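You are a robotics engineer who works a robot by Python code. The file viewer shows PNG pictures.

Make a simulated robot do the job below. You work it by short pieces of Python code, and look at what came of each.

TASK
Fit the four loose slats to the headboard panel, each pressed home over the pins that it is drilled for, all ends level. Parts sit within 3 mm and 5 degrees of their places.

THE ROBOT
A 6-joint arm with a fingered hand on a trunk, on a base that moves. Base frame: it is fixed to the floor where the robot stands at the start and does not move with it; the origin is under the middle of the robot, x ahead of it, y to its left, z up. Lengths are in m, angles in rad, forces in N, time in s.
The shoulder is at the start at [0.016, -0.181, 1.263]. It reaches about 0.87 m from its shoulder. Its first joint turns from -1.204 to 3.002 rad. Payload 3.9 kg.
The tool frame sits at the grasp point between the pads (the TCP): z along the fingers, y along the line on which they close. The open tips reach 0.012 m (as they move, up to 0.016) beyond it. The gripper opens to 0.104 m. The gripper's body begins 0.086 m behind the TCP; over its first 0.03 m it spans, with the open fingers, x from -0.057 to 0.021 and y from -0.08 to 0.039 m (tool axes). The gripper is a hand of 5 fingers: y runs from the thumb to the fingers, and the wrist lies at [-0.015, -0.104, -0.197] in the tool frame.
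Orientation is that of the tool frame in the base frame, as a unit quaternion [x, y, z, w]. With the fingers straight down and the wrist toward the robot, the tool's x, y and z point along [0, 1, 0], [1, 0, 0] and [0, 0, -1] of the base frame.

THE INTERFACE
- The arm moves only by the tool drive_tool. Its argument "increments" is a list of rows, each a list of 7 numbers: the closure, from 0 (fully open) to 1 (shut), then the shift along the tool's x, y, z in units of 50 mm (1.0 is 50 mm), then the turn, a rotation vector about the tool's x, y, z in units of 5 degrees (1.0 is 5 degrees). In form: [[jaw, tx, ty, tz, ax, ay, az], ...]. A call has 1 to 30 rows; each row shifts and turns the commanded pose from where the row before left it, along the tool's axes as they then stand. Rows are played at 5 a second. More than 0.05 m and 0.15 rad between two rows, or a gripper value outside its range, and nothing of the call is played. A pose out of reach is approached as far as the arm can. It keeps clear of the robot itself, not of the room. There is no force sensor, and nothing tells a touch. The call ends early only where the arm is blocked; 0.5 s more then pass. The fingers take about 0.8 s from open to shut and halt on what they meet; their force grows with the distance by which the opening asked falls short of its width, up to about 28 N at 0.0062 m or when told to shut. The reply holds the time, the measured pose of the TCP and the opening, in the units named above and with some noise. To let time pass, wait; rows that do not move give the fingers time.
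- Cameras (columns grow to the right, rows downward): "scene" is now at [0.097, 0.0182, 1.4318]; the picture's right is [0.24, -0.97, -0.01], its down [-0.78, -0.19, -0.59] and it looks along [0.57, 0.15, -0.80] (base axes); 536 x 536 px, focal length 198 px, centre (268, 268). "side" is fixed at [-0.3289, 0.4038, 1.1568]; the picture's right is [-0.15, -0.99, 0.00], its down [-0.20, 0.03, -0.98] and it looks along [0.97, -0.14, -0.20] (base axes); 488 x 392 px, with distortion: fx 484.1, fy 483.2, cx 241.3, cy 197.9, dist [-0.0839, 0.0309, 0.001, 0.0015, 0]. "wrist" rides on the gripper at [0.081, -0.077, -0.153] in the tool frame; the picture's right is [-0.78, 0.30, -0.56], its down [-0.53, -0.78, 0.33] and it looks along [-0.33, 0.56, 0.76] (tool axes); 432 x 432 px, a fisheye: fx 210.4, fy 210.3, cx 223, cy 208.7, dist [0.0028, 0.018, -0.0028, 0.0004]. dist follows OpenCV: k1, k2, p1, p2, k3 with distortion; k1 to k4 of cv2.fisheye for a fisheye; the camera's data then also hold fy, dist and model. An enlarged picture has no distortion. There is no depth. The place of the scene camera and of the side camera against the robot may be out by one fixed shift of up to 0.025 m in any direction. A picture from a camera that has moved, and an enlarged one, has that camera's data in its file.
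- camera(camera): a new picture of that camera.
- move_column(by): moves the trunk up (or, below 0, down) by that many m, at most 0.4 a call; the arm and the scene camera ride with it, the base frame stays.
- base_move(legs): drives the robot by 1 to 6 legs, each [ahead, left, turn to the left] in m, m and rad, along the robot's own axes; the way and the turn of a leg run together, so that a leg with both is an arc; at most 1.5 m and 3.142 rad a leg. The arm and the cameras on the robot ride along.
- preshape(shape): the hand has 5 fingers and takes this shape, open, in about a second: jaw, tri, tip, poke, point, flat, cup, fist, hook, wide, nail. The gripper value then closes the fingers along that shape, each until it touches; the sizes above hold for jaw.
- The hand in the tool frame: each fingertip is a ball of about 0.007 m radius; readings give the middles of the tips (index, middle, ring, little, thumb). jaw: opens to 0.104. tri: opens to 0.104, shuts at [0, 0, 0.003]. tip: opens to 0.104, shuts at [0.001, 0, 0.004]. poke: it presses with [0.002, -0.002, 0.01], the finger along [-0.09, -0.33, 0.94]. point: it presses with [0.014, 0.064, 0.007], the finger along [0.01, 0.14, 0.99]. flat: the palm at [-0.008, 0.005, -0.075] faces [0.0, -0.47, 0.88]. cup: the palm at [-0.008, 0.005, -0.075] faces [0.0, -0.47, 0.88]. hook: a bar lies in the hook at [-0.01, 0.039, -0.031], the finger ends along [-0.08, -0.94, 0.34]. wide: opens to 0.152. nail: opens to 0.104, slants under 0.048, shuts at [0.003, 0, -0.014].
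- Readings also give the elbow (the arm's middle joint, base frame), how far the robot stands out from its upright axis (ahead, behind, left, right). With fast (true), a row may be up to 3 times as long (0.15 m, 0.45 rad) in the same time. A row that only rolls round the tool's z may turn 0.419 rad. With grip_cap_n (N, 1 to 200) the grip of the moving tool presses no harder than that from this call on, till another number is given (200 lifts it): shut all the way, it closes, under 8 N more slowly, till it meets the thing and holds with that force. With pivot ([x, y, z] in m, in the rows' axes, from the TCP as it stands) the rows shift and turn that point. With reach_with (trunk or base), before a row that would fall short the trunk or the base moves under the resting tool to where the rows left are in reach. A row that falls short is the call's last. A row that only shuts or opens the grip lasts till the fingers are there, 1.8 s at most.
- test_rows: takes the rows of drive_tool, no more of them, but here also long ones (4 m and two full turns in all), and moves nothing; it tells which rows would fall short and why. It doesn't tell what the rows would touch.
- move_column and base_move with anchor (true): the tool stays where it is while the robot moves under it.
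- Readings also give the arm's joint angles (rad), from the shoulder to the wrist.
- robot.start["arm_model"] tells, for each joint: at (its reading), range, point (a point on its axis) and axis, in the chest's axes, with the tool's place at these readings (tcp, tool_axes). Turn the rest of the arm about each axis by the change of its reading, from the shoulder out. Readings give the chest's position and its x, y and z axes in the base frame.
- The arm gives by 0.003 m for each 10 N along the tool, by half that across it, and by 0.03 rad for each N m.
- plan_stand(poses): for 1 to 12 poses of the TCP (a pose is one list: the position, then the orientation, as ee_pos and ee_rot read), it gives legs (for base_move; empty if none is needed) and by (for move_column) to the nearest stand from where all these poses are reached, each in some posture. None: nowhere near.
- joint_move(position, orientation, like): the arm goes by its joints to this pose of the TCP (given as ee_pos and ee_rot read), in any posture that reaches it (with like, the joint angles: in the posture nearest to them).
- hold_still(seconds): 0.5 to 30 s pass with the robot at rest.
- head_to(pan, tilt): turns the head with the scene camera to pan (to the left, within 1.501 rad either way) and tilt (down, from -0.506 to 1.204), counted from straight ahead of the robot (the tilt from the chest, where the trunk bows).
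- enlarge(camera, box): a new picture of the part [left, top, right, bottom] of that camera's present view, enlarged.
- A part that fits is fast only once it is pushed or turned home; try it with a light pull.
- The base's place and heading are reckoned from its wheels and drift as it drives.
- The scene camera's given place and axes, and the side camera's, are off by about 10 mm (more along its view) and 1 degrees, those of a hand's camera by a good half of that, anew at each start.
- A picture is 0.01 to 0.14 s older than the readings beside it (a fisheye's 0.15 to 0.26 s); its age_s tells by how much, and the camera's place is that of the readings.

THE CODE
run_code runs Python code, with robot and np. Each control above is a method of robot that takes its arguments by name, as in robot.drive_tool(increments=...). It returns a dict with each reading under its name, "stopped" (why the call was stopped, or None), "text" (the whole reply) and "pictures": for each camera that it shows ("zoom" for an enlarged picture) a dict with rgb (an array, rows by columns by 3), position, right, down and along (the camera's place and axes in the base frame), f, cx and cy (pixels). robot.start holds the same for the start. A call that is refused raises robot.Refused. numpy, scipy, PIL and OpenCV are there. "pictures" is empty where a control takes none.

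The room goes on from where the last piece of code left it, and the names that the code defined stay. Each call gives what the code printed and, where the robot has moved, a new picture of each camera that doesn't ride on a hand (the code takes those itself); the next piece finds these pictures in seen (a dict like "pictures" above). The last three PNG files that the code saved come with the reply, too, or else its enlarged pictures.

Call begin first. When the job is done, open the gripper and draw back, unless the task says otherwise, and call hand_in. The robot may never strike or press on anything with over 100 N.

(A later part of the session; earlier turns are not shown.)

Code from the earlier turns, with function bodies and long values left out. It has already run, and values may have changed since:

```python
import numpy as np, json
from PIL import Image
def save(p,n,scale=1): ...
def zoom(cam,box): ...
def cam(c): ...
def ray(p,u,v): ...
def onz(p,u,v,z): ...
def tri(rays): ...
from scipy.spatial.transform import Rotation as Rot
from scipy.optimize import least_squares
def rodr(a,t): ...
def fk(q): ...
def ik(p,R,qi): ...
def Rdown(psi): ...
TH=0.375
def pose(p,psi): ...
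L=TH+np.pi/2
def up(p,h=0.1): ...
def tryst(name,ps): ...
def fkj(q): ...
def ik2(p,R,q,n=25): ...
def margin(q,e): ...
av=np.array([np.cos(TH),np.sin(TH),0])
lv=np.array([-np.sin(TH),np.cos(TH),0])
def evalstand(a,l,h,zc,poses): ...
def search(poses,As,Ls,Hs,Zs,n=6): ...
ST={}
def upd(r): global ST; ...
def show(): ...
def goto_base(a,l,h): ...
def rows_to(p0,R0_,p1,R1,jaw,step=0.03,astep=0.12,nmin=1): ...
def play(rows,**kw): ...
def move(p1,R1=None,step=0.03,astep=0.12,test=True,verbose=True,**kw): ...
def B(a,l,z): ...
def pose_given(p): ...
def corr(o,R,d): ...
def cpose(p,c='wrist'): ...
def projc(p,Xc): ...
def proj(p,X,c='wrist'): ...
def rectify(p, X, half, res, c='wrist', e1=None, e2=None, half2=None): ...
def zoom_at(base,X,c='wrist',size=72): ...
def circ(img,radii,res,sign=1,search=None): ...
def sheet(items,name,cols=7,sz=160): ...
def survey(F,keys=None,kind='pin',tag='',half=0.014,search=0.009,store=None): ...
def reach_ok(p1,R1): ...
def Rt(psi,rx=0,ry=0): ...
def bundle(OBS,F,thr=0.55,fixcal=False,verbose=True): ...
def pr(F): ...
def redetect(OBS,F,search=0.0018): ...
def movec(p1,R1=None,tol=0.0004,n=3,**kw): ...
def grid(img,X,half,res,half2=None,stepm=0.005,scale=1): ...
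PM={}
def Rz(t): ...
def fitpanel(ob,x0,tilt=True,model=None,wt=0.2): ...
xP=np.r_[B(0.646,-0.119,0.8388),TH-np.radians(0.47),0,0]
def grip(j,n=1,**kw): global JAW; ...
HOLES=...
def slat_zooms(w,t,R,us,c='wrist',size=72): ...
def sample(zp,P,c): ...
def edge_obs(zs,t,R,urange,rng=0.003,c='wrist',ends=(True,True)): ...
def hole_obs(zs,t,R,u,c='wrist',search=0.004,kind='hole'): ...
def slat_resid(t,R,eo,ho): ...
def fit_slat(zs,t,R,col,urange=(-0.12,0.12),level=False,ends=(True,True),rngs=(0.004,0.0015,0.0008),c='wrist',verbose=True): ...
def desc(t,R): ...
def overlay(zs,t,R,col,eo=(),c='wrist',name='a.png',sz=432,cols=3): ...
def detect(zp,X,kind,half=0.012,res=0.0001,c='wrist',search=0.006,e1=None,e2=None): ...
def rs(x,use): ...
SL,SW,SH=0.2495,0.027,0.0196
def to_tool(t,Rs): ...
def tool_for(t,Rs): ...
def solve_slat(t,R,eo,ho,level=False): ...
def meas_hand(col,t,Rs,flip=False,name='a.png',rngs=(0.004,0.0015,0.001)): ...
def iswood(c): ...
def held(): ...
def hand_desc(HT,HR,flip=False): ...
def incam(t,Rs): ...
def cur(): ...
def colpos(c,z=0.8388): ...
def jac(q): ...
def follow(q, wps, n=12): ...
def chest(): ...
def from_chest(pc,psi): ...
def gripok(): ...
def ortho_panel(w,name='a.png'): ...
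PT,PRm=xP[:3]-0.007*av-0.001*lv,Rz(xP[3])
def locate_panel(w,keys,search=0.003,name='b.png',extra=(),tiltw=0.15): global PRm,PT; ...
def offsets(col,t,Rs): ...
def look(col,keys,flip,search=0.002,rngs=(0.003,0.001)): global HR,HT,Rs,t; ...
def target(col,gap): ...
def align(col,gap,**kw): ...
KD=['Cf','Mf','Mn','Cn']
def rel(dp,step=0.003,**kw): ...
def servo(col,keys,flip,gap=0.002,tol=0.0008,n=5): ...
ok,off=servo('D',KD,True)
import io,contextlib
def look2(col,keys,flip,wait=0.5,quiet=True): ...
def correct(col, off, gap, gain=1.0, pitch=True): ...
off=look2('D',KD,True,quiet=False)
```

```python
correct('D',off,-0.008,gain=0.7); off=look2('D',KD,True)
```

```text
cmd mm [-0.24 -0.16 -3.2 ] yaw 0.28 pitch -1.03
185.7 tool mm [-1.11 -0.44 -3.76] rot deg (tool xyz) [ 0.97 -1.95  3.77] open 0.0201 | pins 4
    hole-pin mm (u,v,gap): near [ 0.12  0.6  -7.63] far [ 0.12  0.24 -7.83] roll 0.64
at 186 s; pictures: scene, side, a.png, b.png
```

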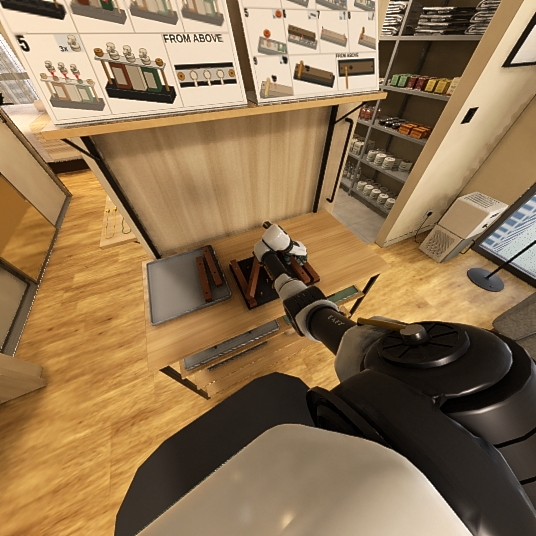

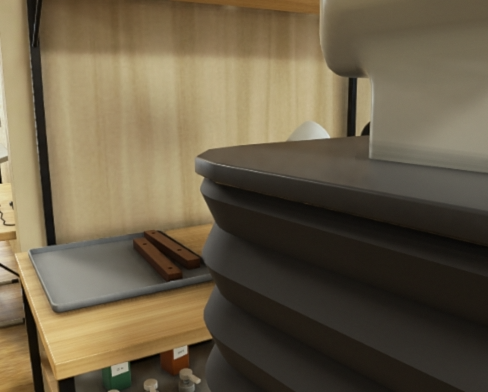

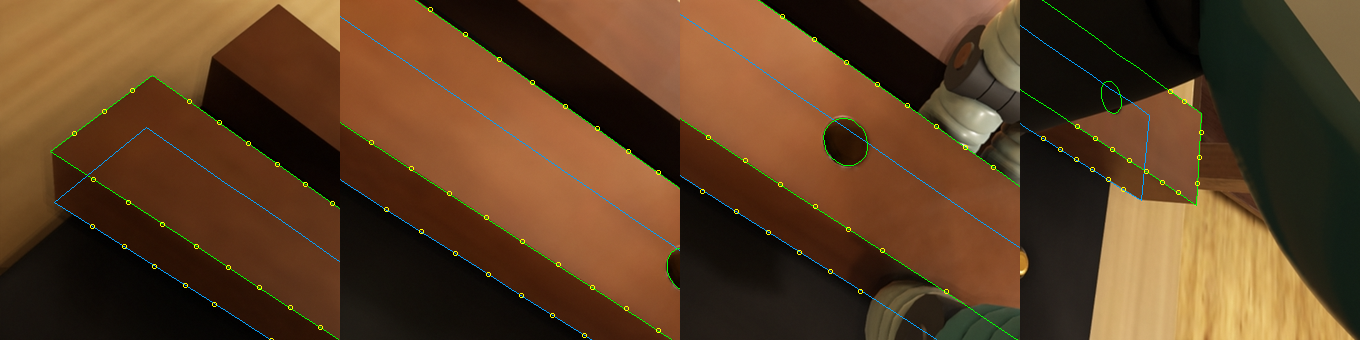

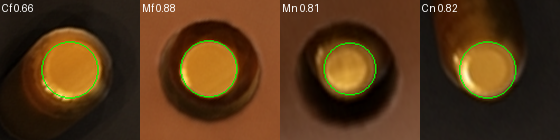

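```python
correct('D',off,-0.0125,gain=0.5); off=look2('D',KD,True)
```

```text
cmd mm [-0.06 -0.21 -4.77] yaw 0.09 pitch 0.00
186.9 tool mm [-1.05 -0.54 -3.86] rot deg (tool xyz) [ 0.91 -1.96  4.24] open 0.0201 | pins 4
    hole-pin mm (u,v,gap): near [  0.37   0.02 -12.47] far [  0.37  -0.27 -12.9 ] roll 0.55
at 187 s; pictures: scene, side, a.png, b.png
```

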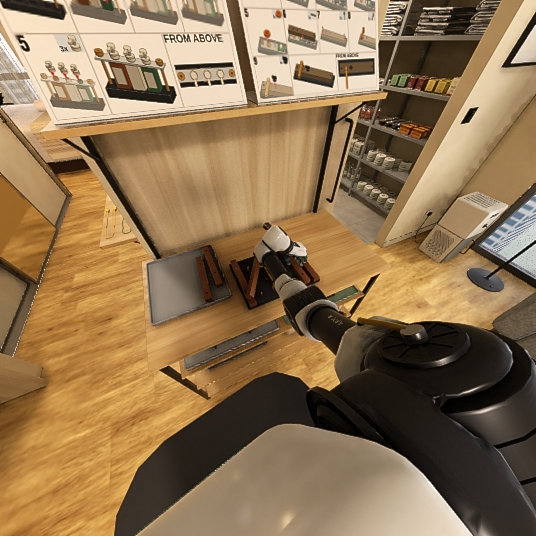

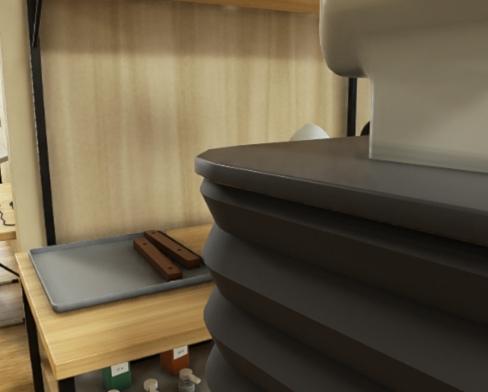

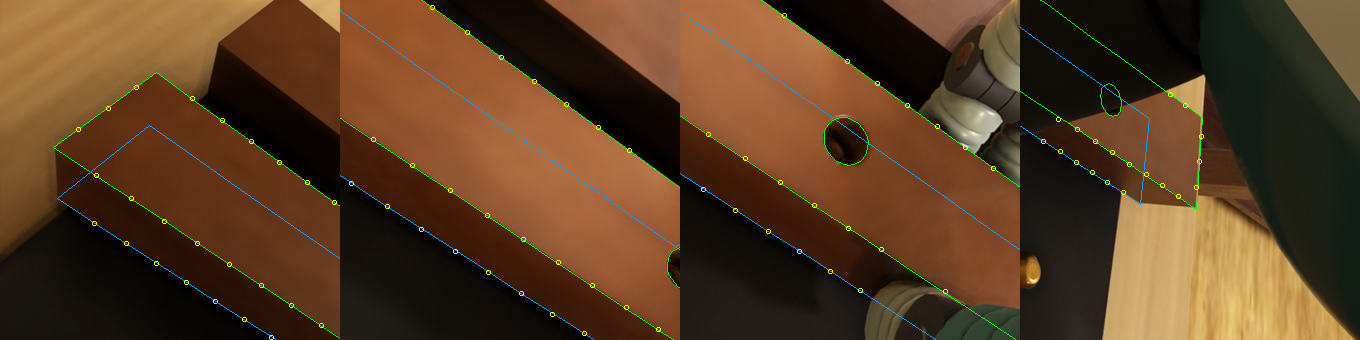

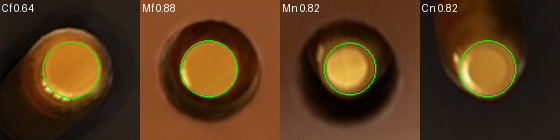

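```python
rel([0,0,-0.002])
grip(0.68,3)
rel([0,0,0.03],step=0.008)
upd(robot.hold_still(seconds=0.5))
def seated(col,flip,keys,gap=-0.018,rngs=(0.004,0.0015,0.001),name='a.png'):
    w=cam('wrist'); locate_panel(w,keys,0.0045)
    t,Rs=target(col,gap); s=-1 if flip else 1
    zs=slat_zooms(w,t,Rs,[s*u for u in (-0.105,-0.06,-0.02,0.04,0.11)])
    t,Rs,eo,ho=fit_slat(zs,t,Rs,col,rngs=rngs); overlay(zs,t,Rs,col,eo,cols=3,name=name,sz=400)
    return offsets(col,t,Rs)
off=seated('D',True,KD,gap=-0.017)
```

```text
jaw 0.68 opening 0.032 [[0.0061, 0.0221, 0.0043], [-0.0112, 0.0215, 0.0028], [-0.0274, 0.0253, -0.0002], [-0.0417, 0.0262, -0.012], [-0.0001, -0.0247, 0.0034]]
panel a 0.6395 l -0.1195 z 0.8396 yaw -0.39 pitch(far up) -0.13 roll(left up) -0.02 | pins {'Cf': 0.02, 'Mf': 0.02, 'Mn': 0.18, 'Cn': 0.11} edges 26 med 0.02
D {'topl': 23, 'botl': 24, 'topr': 21, 'end-1': 3, 'end1': 3} holes [(0.86, np.float64(4.3))] med|r| 0.006 max 0.13 hole res [ 0.03 -0.07  0.03]
hole-pin mm (u,v,gap): near [ -0.03   0.36 -19.89] far [ -0.04   0.32 -19.53] roll 0.02
at 191 s; pictures: scene, side, b.png, a.png
```

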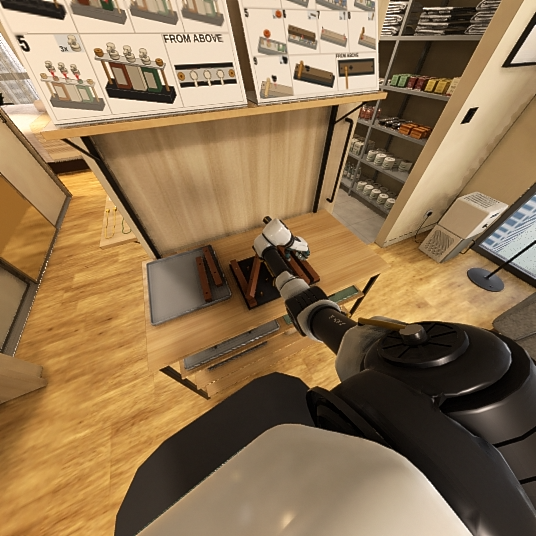

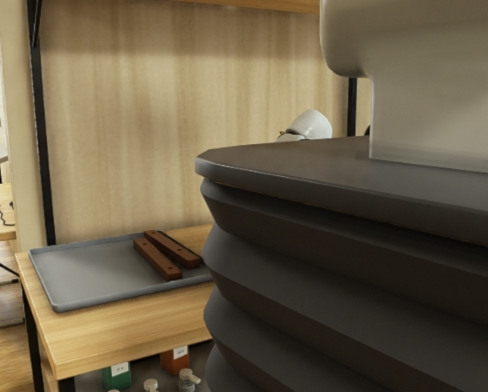

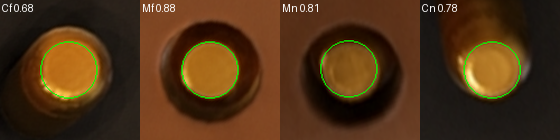

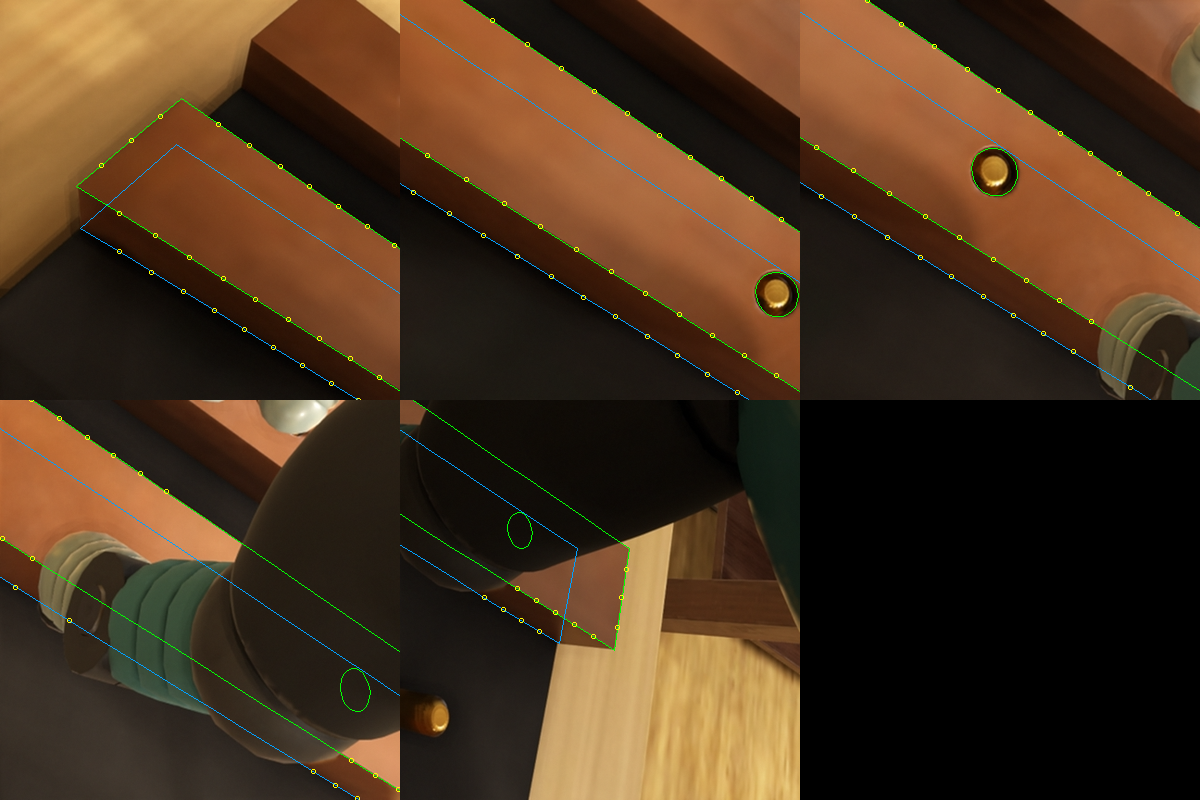

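```python
def press(col,psi,depth=0.006,order='fn'):
    Rp_=Rdown(psi)
    for k in order:
        X=PT+PRm@PM[col+k]; p1=X+Rp_@np.array([0.002,0,0])
        top=PT[2]+0.011
        hov=np.array([p1[0],p1[1],top+0.012]); 
        assert reach_ok(hov,Rp_); move(hov,Rp_,step=0.02,verbose=False); upd(robot.hold_still(seconds=0.5)); move(hov-[0,0,0.007],Rp_,step=0.005,verbose=False)
        z0=cur()[0][2]
        rel([0,0,top-depth-z0],step=0.002); upd(robot.hold_still(seconds=0.8))
        p,R=cur(); print(col+k,'aimed z %.4f reached %.4f (contact %.4f)'%(top-depth,p[2],top),'xy err',np.round((p-p1)[:2]*1000,1),ST['fingertips'])
        pic=zoom_at(cam('wrist'),X,size=100); PICS.append((col+k,Image.fromarray(pic['rgb'])))
        rel([0,0,0.012+depth],step=0.005)
PICS=[]
grip(0.94,3)
press('D',xP[3]-np.pi/2)
sheet(PICS,'c.png',cols=2,sz=432)
move(colpos('D',0.88),Rdown(xP[3]-np.pi/2)); upd(robot.hold_still(seconds=0.5))
off=seated('D',True,KD,gap=-0.0197)
```

```text
jaw 0.94 opening 0.006 [[0.0071, 0.0093, 0.0038], [-0.0109, 0.0097, 0.0043], [-0.0278, 0.0099, 0.0003], [-0.0434, 0.0136, -0.0116], [0.0008, -0.0107, 0.0025]]
Df aimed z 0.8446 reached 0.8502 (contact 0.8506) xy err [-0.3 -0.5] [[0.0059, 0.0099, 0.0033], [-0.0109, 0.0104, 0.0025], [-0.0278, 0.0099, 0.0003], [-0.0434, 0.0136, -0.0116], [-0.0001, -0.0112, 0.0026]]
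Dn aimed z 0.8446 reached 0.8516 (contact 0.8506) xy err [-0.7  0.3] [[0.0058, 0.0086, 0.0041], [-0.011, 0.0104, 0.0037], [-0.0281, 0.0108, 0.0006], [-0.0434, 0.0136, -0.0116], [0.0011, -0.0128, 0.0037]]
err mm [ 1.5  1.7 -0. ] deg [-0.09 -0.11  0.03] q [0.674, 0.237, 0.0, 0.838, -0.466, -1.51, 1.578]
panel a 0.6408 l -0.1201 z 0.8401 yaw -0.40 pitch(far up) -0.06 roll(left up) -0.01 | pins {'Cf': 0.0, 'Mf': 0.02, 'Mn': 0.04, 'Cn': 0.05} edges 22 med 0.02
D {'topl': 30, 'botl': 34, 'topr': 18, 'end-1': 3, 'end1': 3} holes [(0.86, np.float64(4.3))] med|r| 0.020 max 0.40 hole res [ 0.03 -0.07  0.03]
hole-pin mm (u,v,gap): near [  0.07  -0.1  -19.6 ] far [  0.07  -0.13 -19.26] roll -0.10
at 207 s; pictures: scene, side, c.png, b.png, a.png
```

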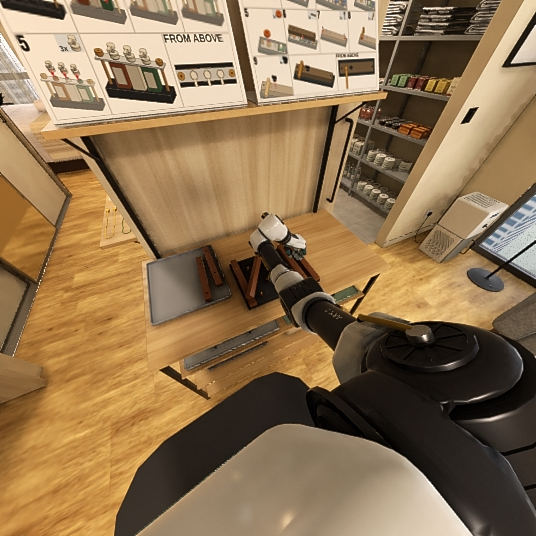

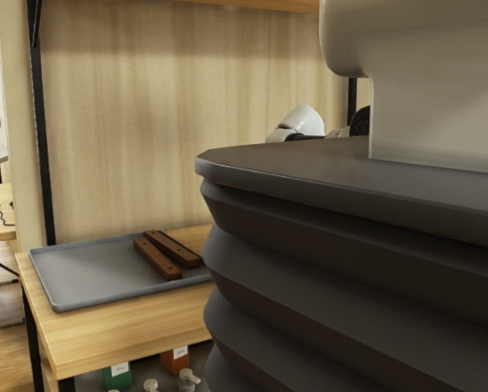

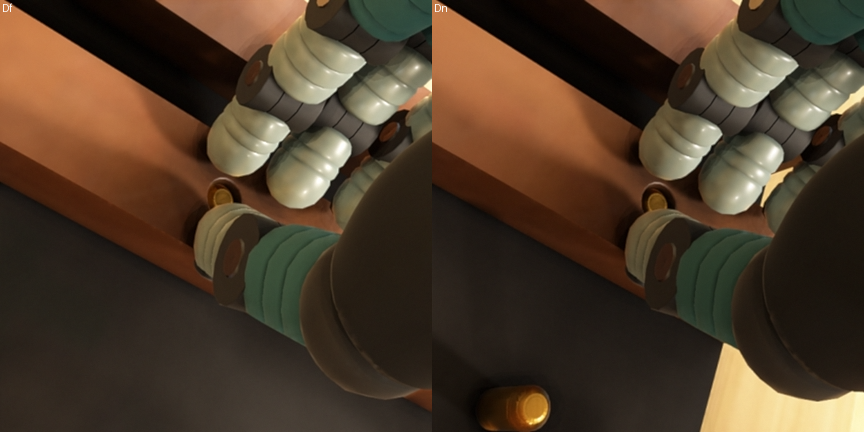

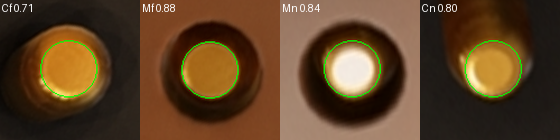

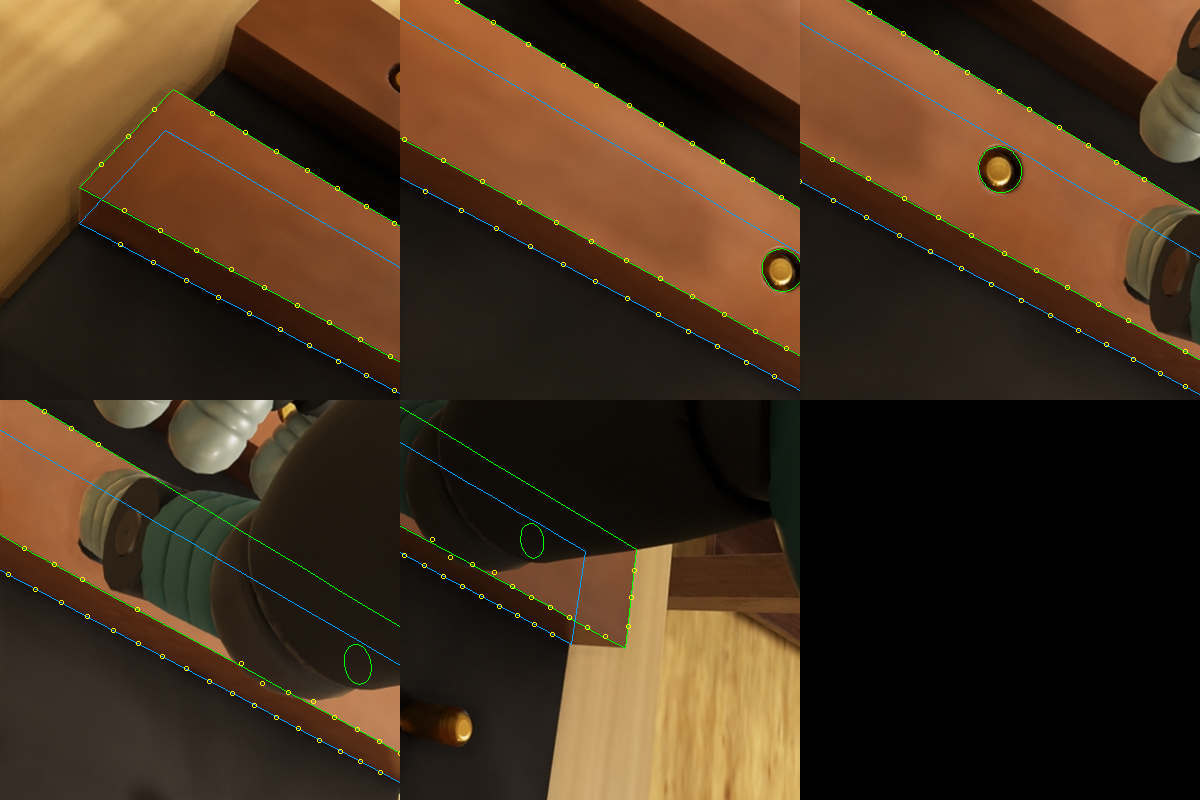

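```python
FITTED=['L','M','R','D']
move(colpos('D',0.94),Rdown(xP[3]-np.pi/2))
grip(0.55,2)
for pc,ps in (([0.51,-0.31,-0.37],-1.0),([0.50,-0.31,-0.37],0.0),([0.52,-0.31,-0.37],0.6)):
    p1,R1=from_chest(pc,ps); assert reach_ok(p1,R1); move(p1,R1)
goto_base(0.07,0.14,0.35); show()
upd(robot.head_to(pan=-0.7,tilt=0.85))
p1,R1=B(0.66,0.03,0.95),Rt(L-0.4)
assert reach_ok(p1,R1); move(p1,R1); upd(robot.hold_still(seconds=0.5))
w=cam('wrist'); save(w,'b.png',2); ortho_panel(w)
```

```text
err mm [-3.9 -0.4 -0.2] deg [-0.14  0.07  0.12] q [0.67, 0.264, 0.0, 1.04, -0.445, -1.684, 1.475]
jaw 0.55 opening 0.0445 [[0.0053, 0.0302, 0.0035], [-0.0109, 0.0311, 0.0034], [-0.0283, 0.031, -0.0005], [-0.0435, 0.0333, -0.0116], [-0.0001, -0.0311, 0.0028]]
err mm [ 2.8  1.4 -1.4] deg [ 0.13 -0.3  -0.16] q [0.321, -0.005, 0.0, 1.705, -0.539, -1.623, 0.867]
err mm [-2.6 -0.6  1.2] deg [-0.15  0.08 -0.04] q [0.138, 0.358, 0.0, 1.986, 0.305, -1.457, 0.147]
err mm [-0.5  0.6 -0.6] deg [ 0.2 -0.   0.3] q [0.264, 0.531, 0.0, 1.813, 0.855, -1.445, -0.415]
{'time': 216.9, 'ee_pos': [0.5898, 0.2469, 0.951], 'ee_rot': [0.12, 0.993, 0.003, -0.002], 'opening': 0.0445, 'joint angles': [0.262, 0.531, 0.0, 1.813, 0.855, -1.443, -0.414], 'robot x, y, heading': [0.0144, 0.1542, 0.732], 'chest position': [-0.0047, 0.1337, 1.3189]}
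err mm [-1.3 -1.  -0.4] deg [-0.15  0.11 -0.06] q [0.415, 0.469, 0.0, 1.634, 0.92, -1.553, -0.681]
at 219 s; pictures: scene, side, b.png, a.png
```

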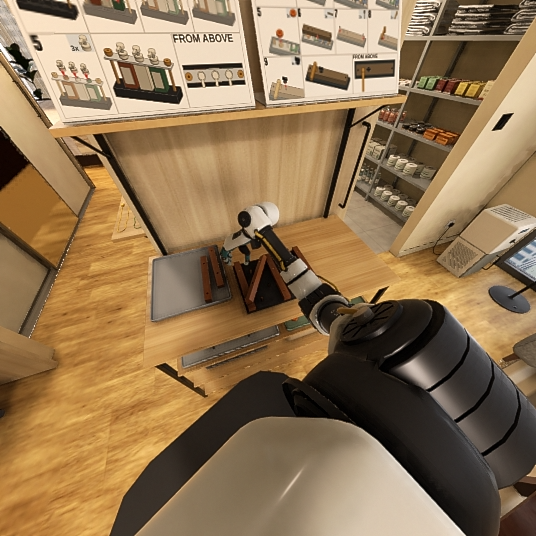

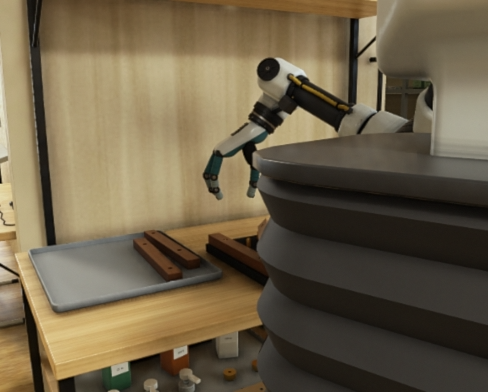

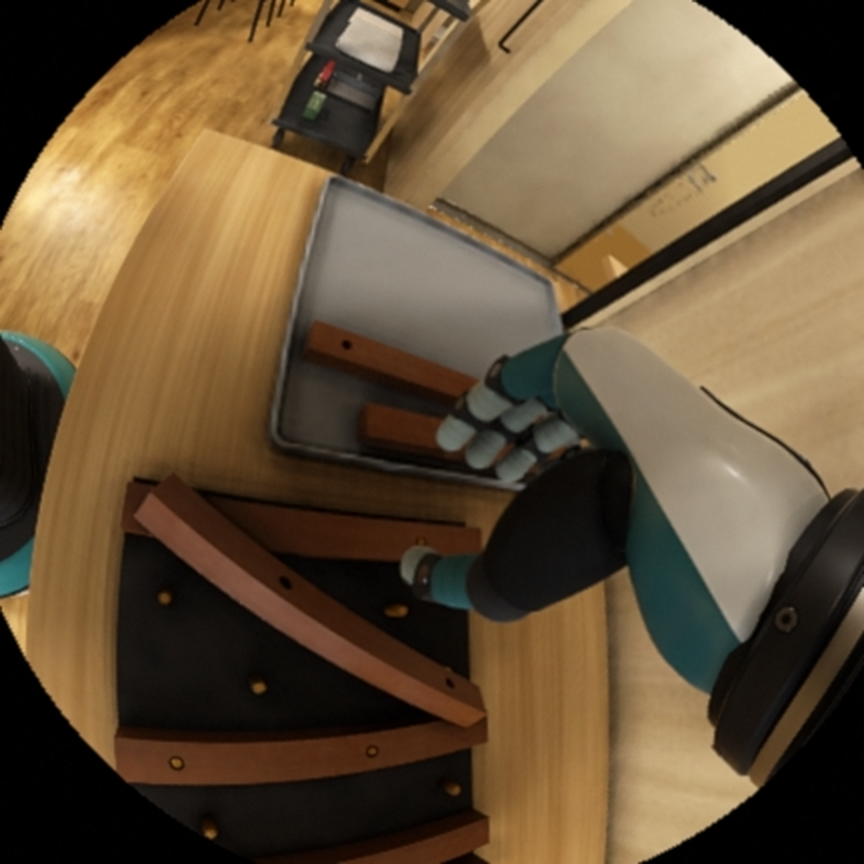

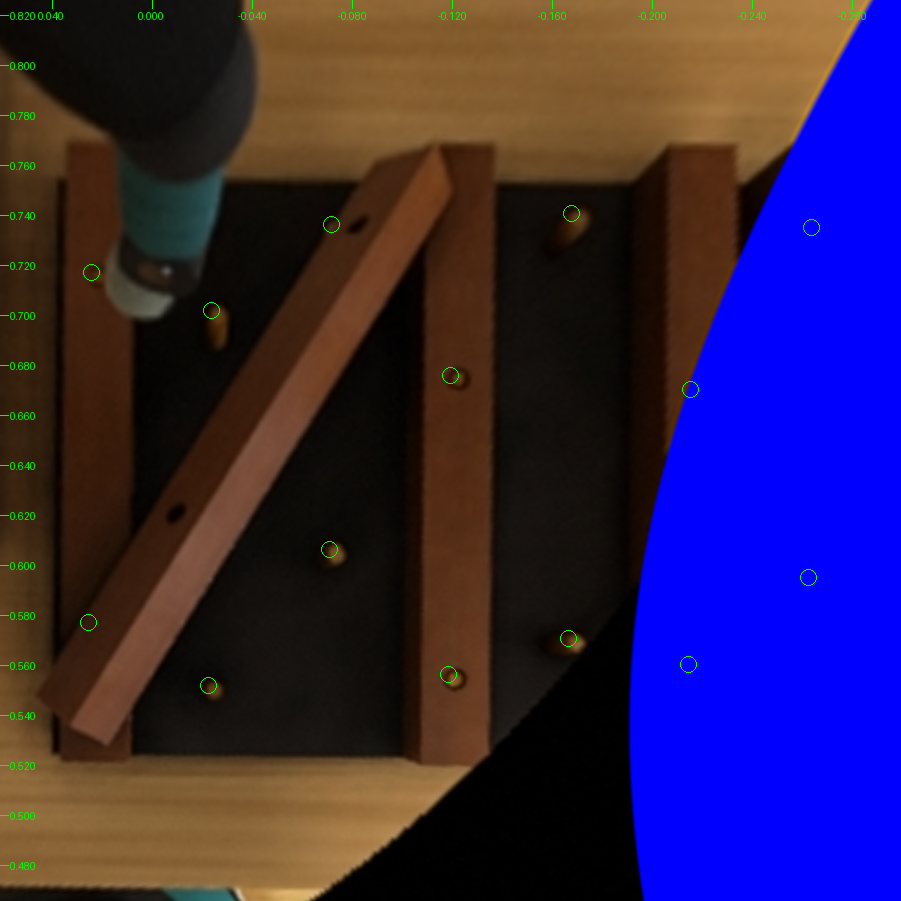

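```python
PT=xP[:3]-0.0015*av-0.003*lv
locate_panel(w,['An','Af','Bn','Mn','Mf','Cn'],0.005)
o=cpose(w)[0]; X=B(0.646,-0.119,0.8388)
def oray(x,y):
    Y=B(X@av+0.18-y*0.0004,X@lv+0.18-x*0.0004,0.8388); return (Y-o)/np.linalg.norm(Y-o)
e_,h_=SL/2,SW/2
pts=[((37,692),(-e_,h_,0)),((69,728),(-e_,-h_,0)),((107,746),(-e_,-h_,-SH)),((377,160),(e_,h_,0)),((437,146),(e_,-h_,0)),((451,189),(e_,-h_,-SH)),((176,513),(-0.04,0,0)),((358,226),(0.09,0,0))]
ho=[dict(Xs=np.array(P_),o=o,ray=oray(*uv),w=1) for uv,P_ in pts]
t0=B(0.645,-0.025,0.862);R0_=Rz(TH-0.56)@Rot.from_rotvec([-0.8,0,0]).as_matrix()
s=least_squares(lambda x:slat_resid(t0+x[:3],Rot.from_rotvec(x[3:]).as_matrix()@R0_,[],ho),np.zeros(6),x_scale=0.001)
t2,R2=t0+s.x[:3],Rot.from_rotvec(s.x[3:]).as_matrix()@R0_; print(desc(t2,R2),np.abs(s.fun).max())
zs=slat_zooms(w,t2,R2,(-0.10,-0.05,0,0.05,0.11))
t2,R2,eo,ho=fit_slat(zs,t2,R2,'B',rngs=(0.002,0.001)); print(desc(t2,R2)); overlay(zs,t2,R2,'B',eo,cols=3,sz=400)
for u in (-0.125,-0.08,0,0.09,0.125): 
    Y=t2+R2@np.array([u,h_,-SH]); print('low edge',u,np.round(PRm.T@(Y-PT)*1000,1))
```

```text
panel a 0.6444 l -0.1216 z 0.8390 yaw -0.60 pitch(far up) -0.05 roll(left up) -0.41 | pins {'An': 0.04, 'Af': 0.34, 'Bn': 0.1, 'Mn': 0.06, 'Mf': 0.03} edges 38 med 0.02
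a 0.6496 l -0.0304 z 0.8575 yaw -32.00 pitch(far up) -2.78 roll(left up) -46.23 1.6150602032594386
B {'topl': 34, 'topr': 34, 'botr': 34, 'end-1': 3, 'end1': 3} holes [(0.8, np.float64(4.3)), (0.79, np.float64(4.3))] med|r| 0.055 max 0.50 hole res [ 0.01  0.03  0.01  0.03 -0.03  0.03]
a 0.6497 l -0.0302 z 0.8589 yaw -31.79 pitch(far up) -3.43 roll(left up) -46.24
low edge -0.125 [-106.1  152.5    5.1]
low edge -0.08 [-67.7 129.3   2.3]
low edge 0 [ 0.6 88.  -2.7]
low edge 0.09 [77.5 41.5 -8.4]
low edge 0.125 [107.4  23.4 -10.6]
at 219 s; pictures: b.png, a.png
```

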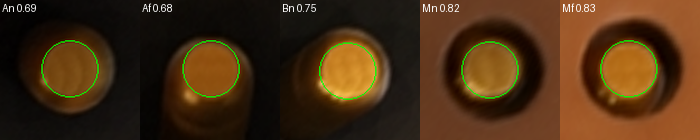

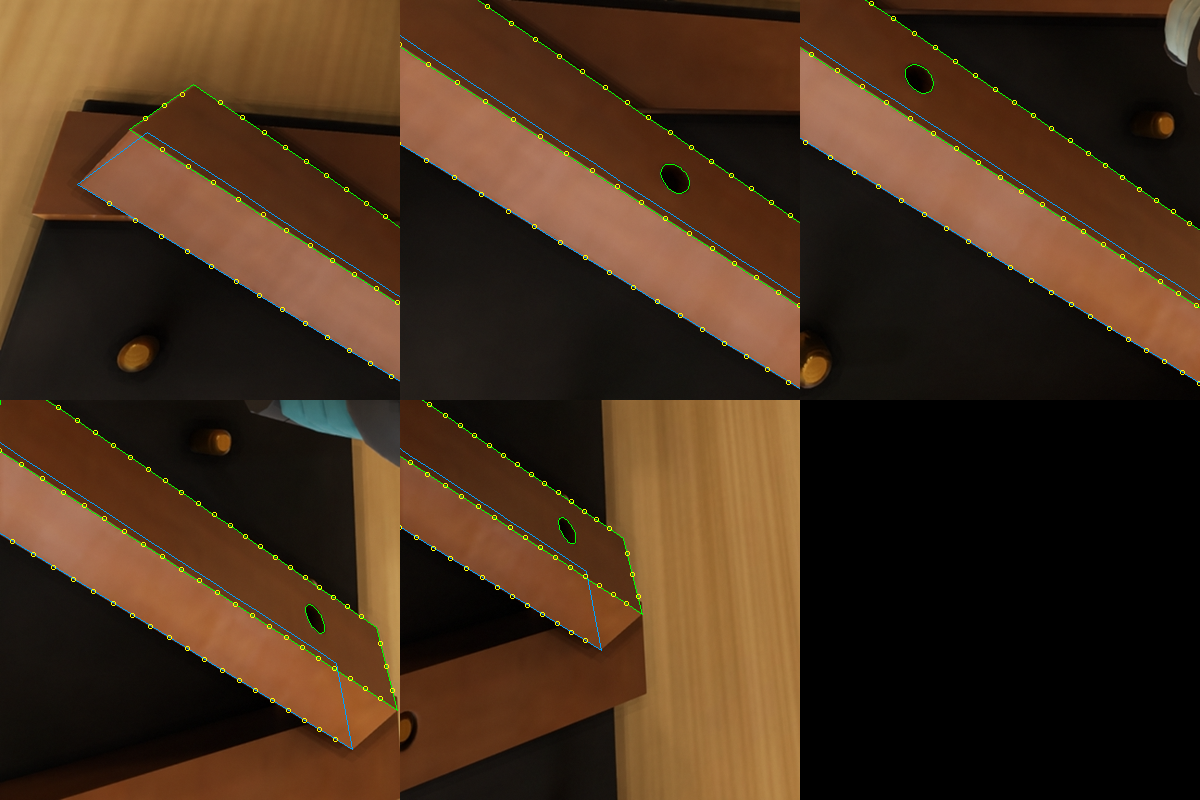

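```python
p,R=cur()
zp=zoom('wrist',[205,165,285,245]); save(zp,'a.png',2)
def wray(pic,u,v):
    o_,d_=ray(pic,u,v); og,Rg_=pose_given(pic); oc,Rc=cpose(pic); return oc,Rc@Rg_.T@d_
def on_tool_x(pic,u,v,x):
    o_,d_=wray(pic,u,v); o_=R.T@(o_-p); d_=R.T@d_; return o_+d_*(x-o_[0])/d_[0]
print('DIP',on_tool_x(w,462/2,408/2,0.013),'PIP',on_tool_x(w,494/2,372/2,0.014),'thumb IP',on_tool_x(w,423/2,572/2,0.009))
def grasp_pose(phi,along=0.0,depth=0.0):
    cen=t2+R2@np.array([along,0,-0.010])
    Rs_=R2@Rot.from_rotvec([np.radians(46.2-phi),0,0]).as_matrix()
    Rt_=Rs_@np.diag([-1,1,-1.])
    return cen-Rt_@np.array([0,0,0.0035-depth]),Rt_
for phi in (25,30,35,40,46):
    pg,Rg=grasp_pose(phi)
    print('phi',phi)
    for nm,P_ in (('idx tip',(0.006,0.028,0.004)),('idx DIP',(0.006,0.039,-0.012)),('idx PIP',(0.006,0.049,-0.036)),('ring tip',(-0.027,0.029,0)),('ring DIP',(-0.027,0.039,-0.016)),('little tip',(-0.043,0.031,-0.012)),('little DIP',(-0.043,0.04,-0.028))):
        Y=PRm.T@(pg+Rg@np.array(P_)-PT)
        print('   ',nm,np.round(Y*1000),'to Af top %.0f'%(1000*np.linalg.norm(Y-PM['Af'])))
    c0,Rc0=chest(); q,e=ik2(Rc0.T@(pg-c0),Rc0.T@Rg,ST['joint angles']); print('   q',np.round(q,2),e)
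```

```text
DIP [ 0.013   0.031  -0.0165] PIP [ 0.014   0.0407 -0.0349] thumb IP [ 0.009  -0.0398 -0.0229]
phi 25
    idx tip [  7. 110.   2.] to Af top 50
    idx DIP [ 17. 124.  12.] to Af top 49
    idx PIP [ 28. 140.  29.] to Af top 60
    ring tip [37. 95.  3.] to Af top 18
    ring DIP [ 46. 109.  13.] to Af top 20
    little tip [55. 93. 12.] to Af top 12
    little DIP [ 63. 105.  23.] to Af top 26
   q [ 0.53  0.33  0.    1.2   0.48 -1.63 -0.75] 2.9006818388984337e-05
phi 30
    idx tip [  7. 109.  -0.] to Af top 50
    idx DIP [ 16. 124.   8.] to Af top 49
    idx PIP [ 28. 141.  24.] to Af top 58
    ring tip [37. 95.  1.] to Af top 18
    ring DIP [ 46. 109.   9.] to Af top 18
    little tip [55. 93.  9.] to Af top 10
    little DIP [ 63. 106.  18.] to Af top 23
   q [ 0.58  0.29  0.    1.11  0.37 -1.67 -0.77] 0.0001501090629922138
phi 35
    idx tip [  6. 108.  -2.] to Af top 51
    idx DIP [ 16. 124.   4.] to Af top 48
    idx PIP [ 28. 142.  18.] to Af top 57
    ring tip [36. 94. -2.] to Af top 19
    ring DIP [ 45. 108.   6.] to Af top 17
    little tip [54. 93.  6.] to Af top 7
    little DIP [ 63. 106.  14.] to Af top 19
   q [ 0.64  0.25  0.    1.01  0.27 -1.68 -0.79] 8.501385519735075e-06
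phi 40
    idx tip [  5. 107.  -4.] to Af top 51
    idx DIP [ 15. 123.   1.] to Af top 48
    idx PIP [ 28. 142.  13.] to Af top 55
    ring tip [35. 93. -4.] to Af top 20
    ring DIP [ 45. 108.   2.] to Af top 16
    little tip [54. 92.  3.] to Af top 5
    little DIP [ 63. 107.  10.] to Af top 17
   q [ 0.71  0.21  0.    0.89  0.17 -1.68 -0.8 ] 4.058990759872242e-05
phi 46
    idx tip [  4. 105.  -6.] to Af top 52
    idx DIP [ 14. 122.  -3.] to Af top 49
    idx PIP [ 27. 142.   6.] to Af top 54
    ring tip [34. 91. -6.] to Af top 22
    ring DIP [ 44. 107.  -2.] to Af top 16
    little tip [53. 91. -0.] to Af top 5
    little DIP [ 63. 106.   4.] to Af top 14
   q [ 0.79  0.18  0.    0.7   0.05 -1.65 -0.8 ] 1.8962388077536177e-05
at 219 s; pictures: a.png
```

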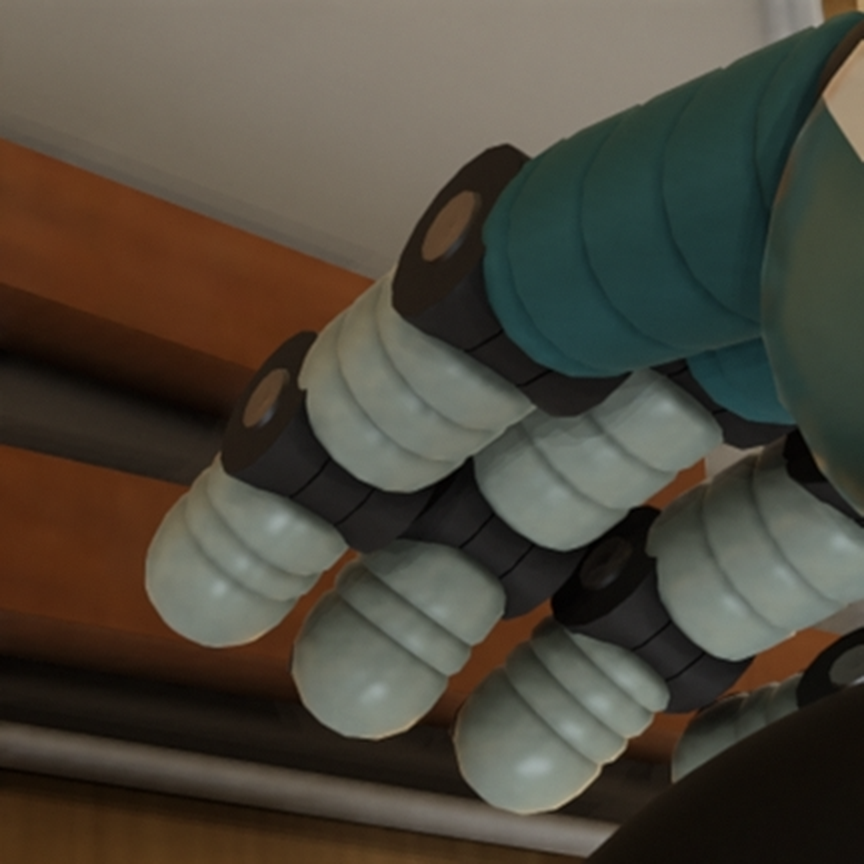

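```python
pg,Rg=grasp_pose(33,-0.012)
grip(0.60,2)
pre=pg-0.045*Rg[:,2]
assert reach_ok(pre+[0,0,0.03],Rg); move(pre+[0,0,0.03],Rg,step=0.02,astep=0.08); move(pre,Rg,step=0.01); upd(robot.hold_still(seconds=0.5))
w=cam('wrist'); zs=slat_zooms(w,t2,R2,(-0.11,-0.07,-0.03,0.11))
t2,R2,eo,ho=fit_slat(zs,t2,R2,'B',rngs=(0.003,0.001)); print(desc(t2,R2)); overlay(zs,t2,R2,'B',eo,cols=2,sz=400)
pg,Rg=grasp_pose(33,-0.012)
assert reach_ok(pg,Rg); move(pg-0.015*Rg[:,2],Rg,step=0.008); upd(robot.hold_still(seconds=0.5))
print('slat centre in tool',to_tool(t2+R2@[0,0,-0.01],R2)[0])
w=cam('wrist'); save(zoom_at(w,pg,size=130),'b.png',1.6); save(zoom('scene',[225,235,295,305]),'c.png',1.4)
```

```text
jaw 0.6 opening 0.042 [[0.0062, 0.0288, 0.0033], [-0.011, 0.0293, 0.0037], [-0.0282, 0.029, -0.0008], [-0.0429, 0.0309, -0.0119], [0.0004, -0.0273, 0.0025]]
err mm [0.3 1.6 0.4] deg [ 0.24 -0.24  0.22] q [0.67, 0.23, 0.0, 1.22, 0.283, -1.876, -0.716]
err mm [ 1.1  0.9 -0.3] deg [-0.31 -0.08  0.12] q [0.658, 0.22, 0.0, 1.141, 0.264, -1.794, -0.735]
B {'topl': 18, 'topr': 21, 'botr': 21, 'end-1': 2, 'end1': 1} holes [(0.83, np.float64(4.2))] med|r| 0.050 max 0.66 hole res [ 0.    0.19 -0.04]
a 0.6507 l -0.0295 z 0.8588 yaw -31.60 pitch(far up) -2.40 roll(left up) -46.44
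err mm [-1.1  0.5  1.4] deg [ 0.08  0.42 -0.06] q [0.593, 0.236, 0.0, 1.162, 0.279, -1.745, -0.742]
slat centre in tool [-0.0135  0.0007  0.0192]
at 226 s; pictures: scene, side, a.png, b.png, c.png
```

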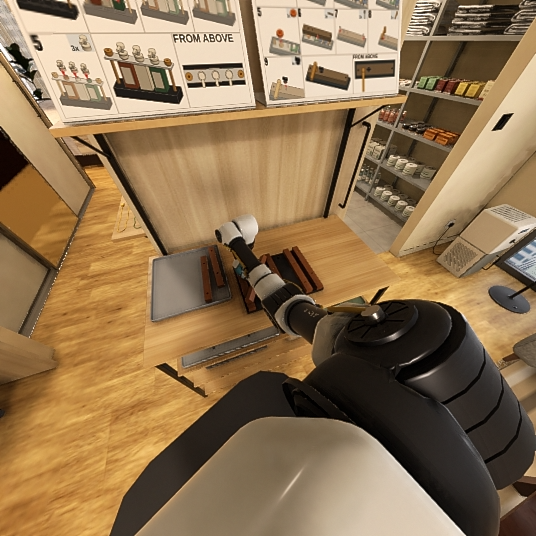

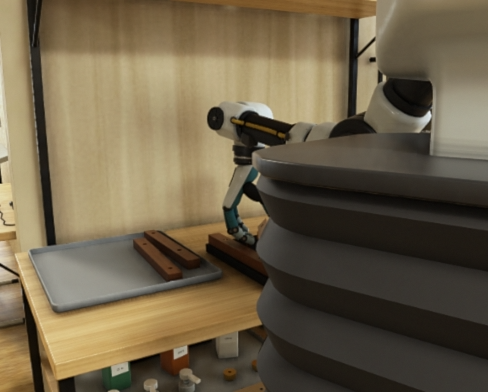

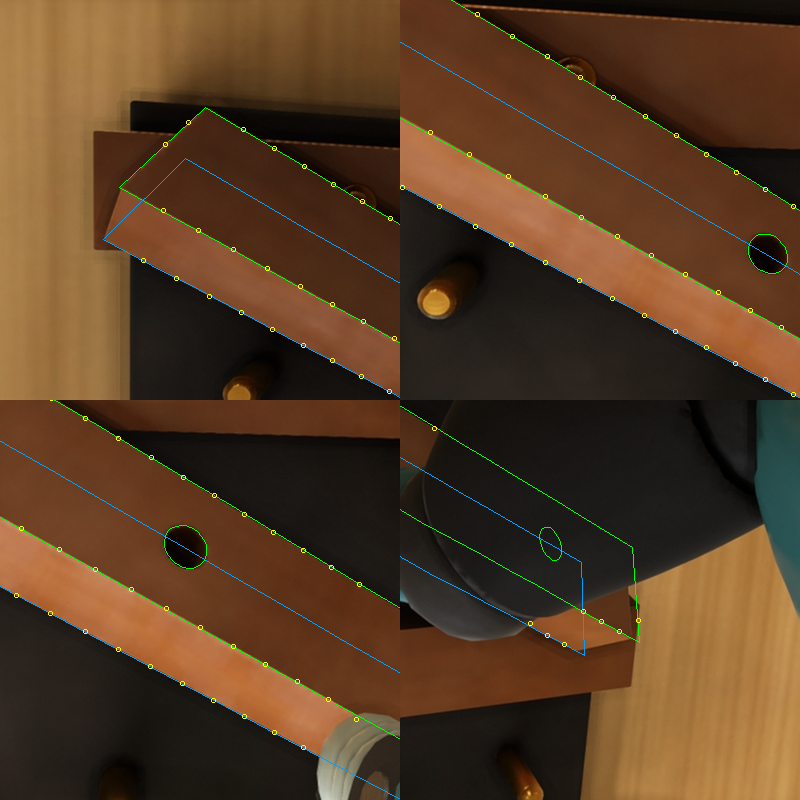

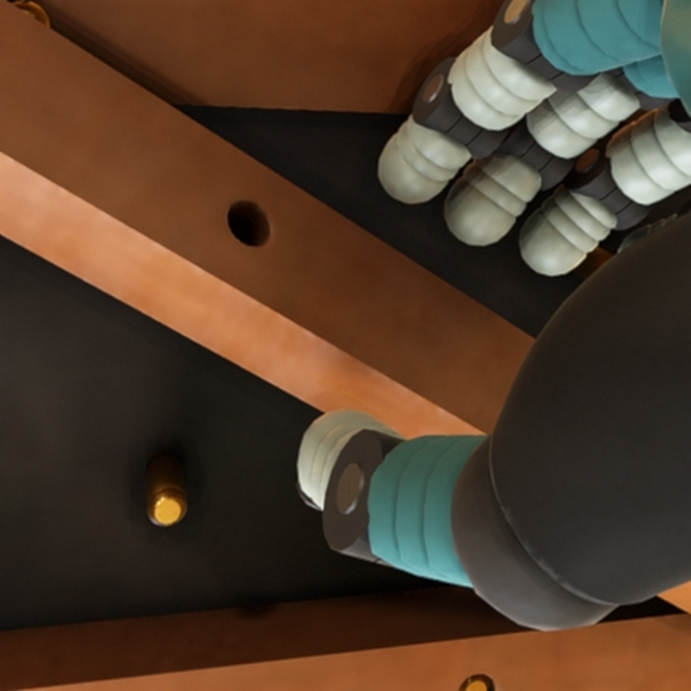

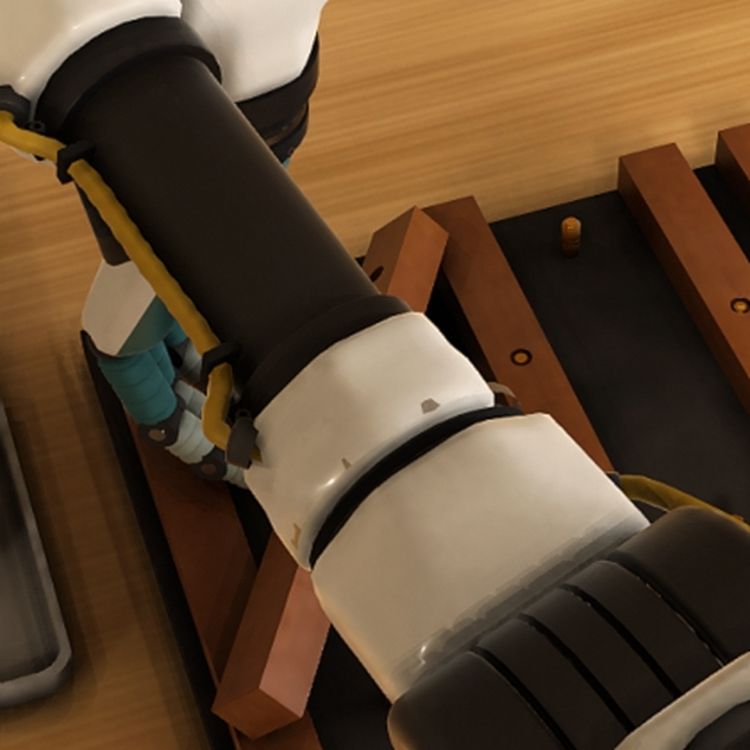

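```python
Rg=Rg@Rot.from_rotvec([0,np.radians(0.8),0]).as_matrix()
move(pg,Rg,step=0.004); upd(robot.hold_still(seconds=0.5))
print('slat centre in tool',to_tool(t2+R2@[0,0,-0.01],R2)[0],ST['fingertips'])
grip(0.66,2,grip_cap_n=8); grip(1.0,3,grip_cap_n=8)
HT,HR=to_tool(t2,R2); print(hand_desc(HT,HR))
rel([0,0,0.015],step=0.003); upd(robot.hold_still(seconds=1.0)); gripok()
w=cam('wrist'); save(w,'b.png',1.6)
t,Rs=meas_hand('B',*held(),False,'a.png',rngs=(0.008,0.004,0.002,0.001)); print(hand_desc(*to_tool(t,Rs)))
save(zoom('scene',[225,235,295,305]),'c.png',1.2)
```

```text
err mm [ 2.  -1.2 -0.4] deg [ 0.34 -0.28 -0.23] q [0.571, 0.251, 0.0, 1.15, 0.295, -1.71, -0.742]
slat centre in tool [-0.0098  0.0009  0.0025] [[0.0055, 0.0285, 0.0038], [-0.011, 0.0272, 0.0041], [-0.0282, 0.029, -0.0008], [-0.0436, 0.0293, -0.0117], [0.0004, -0.0288, 0.0026]]
jaw 0.66 opening 0.0342 [[0.006, 0.0235, 0.0044], [-0.0108, 0.0238, 0.004], [-0.0278, 0.0255, -0.0004], [-0.0433, 0.0284, -0.0121], [0.0005, -0.0274, 0.0034]]
jaw 1.0 opening 0.022 [[0.0058, 0.0166, 0.0036], [-0.0112, 0.0184, 0.0035], [-0.0277, 0.0177, 0.0006], [-0.0417, 0.0138, -0.0129], [0.0002, -0.0188, 0.0028]]
tool mm [-11.11   2.67  -9.05] rot deg (tool xyz) [13.15 -0.72  0.05]
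t 232.5 opening 0.0221 [[0.0058, 0.0166, 0.0036], [-0.0112, 0.0184, 0.0035], [-0.0269, 0.0175, -0.0002], [-0.0417, 0.0138, -0.0129], [0.0009, -0.0206, 0.0034]]
B {'topl': 19, 'topr': 24, 'botr': 21, 'end-1': 3, 'end1': 3} holes [(0.84, np.float64(4.3))] med|r| 0.041 max 0.25 hole res [ 0.03  0.12 -0.01]
a 0.6494 l -0.0310 z 0.8734 yaw -33.69 pitch(far up) -1.76 roll(left up) -40.05 | in tool [-10.3   1.1  -7. ] open 0.0221
tool mm [-10.29   1.08  -7.04] rot deg (tool xyz) [ 6.74 -0.11  1.94]
at 233 s; pictures: scene, side, b.png, a.png, c.png
```

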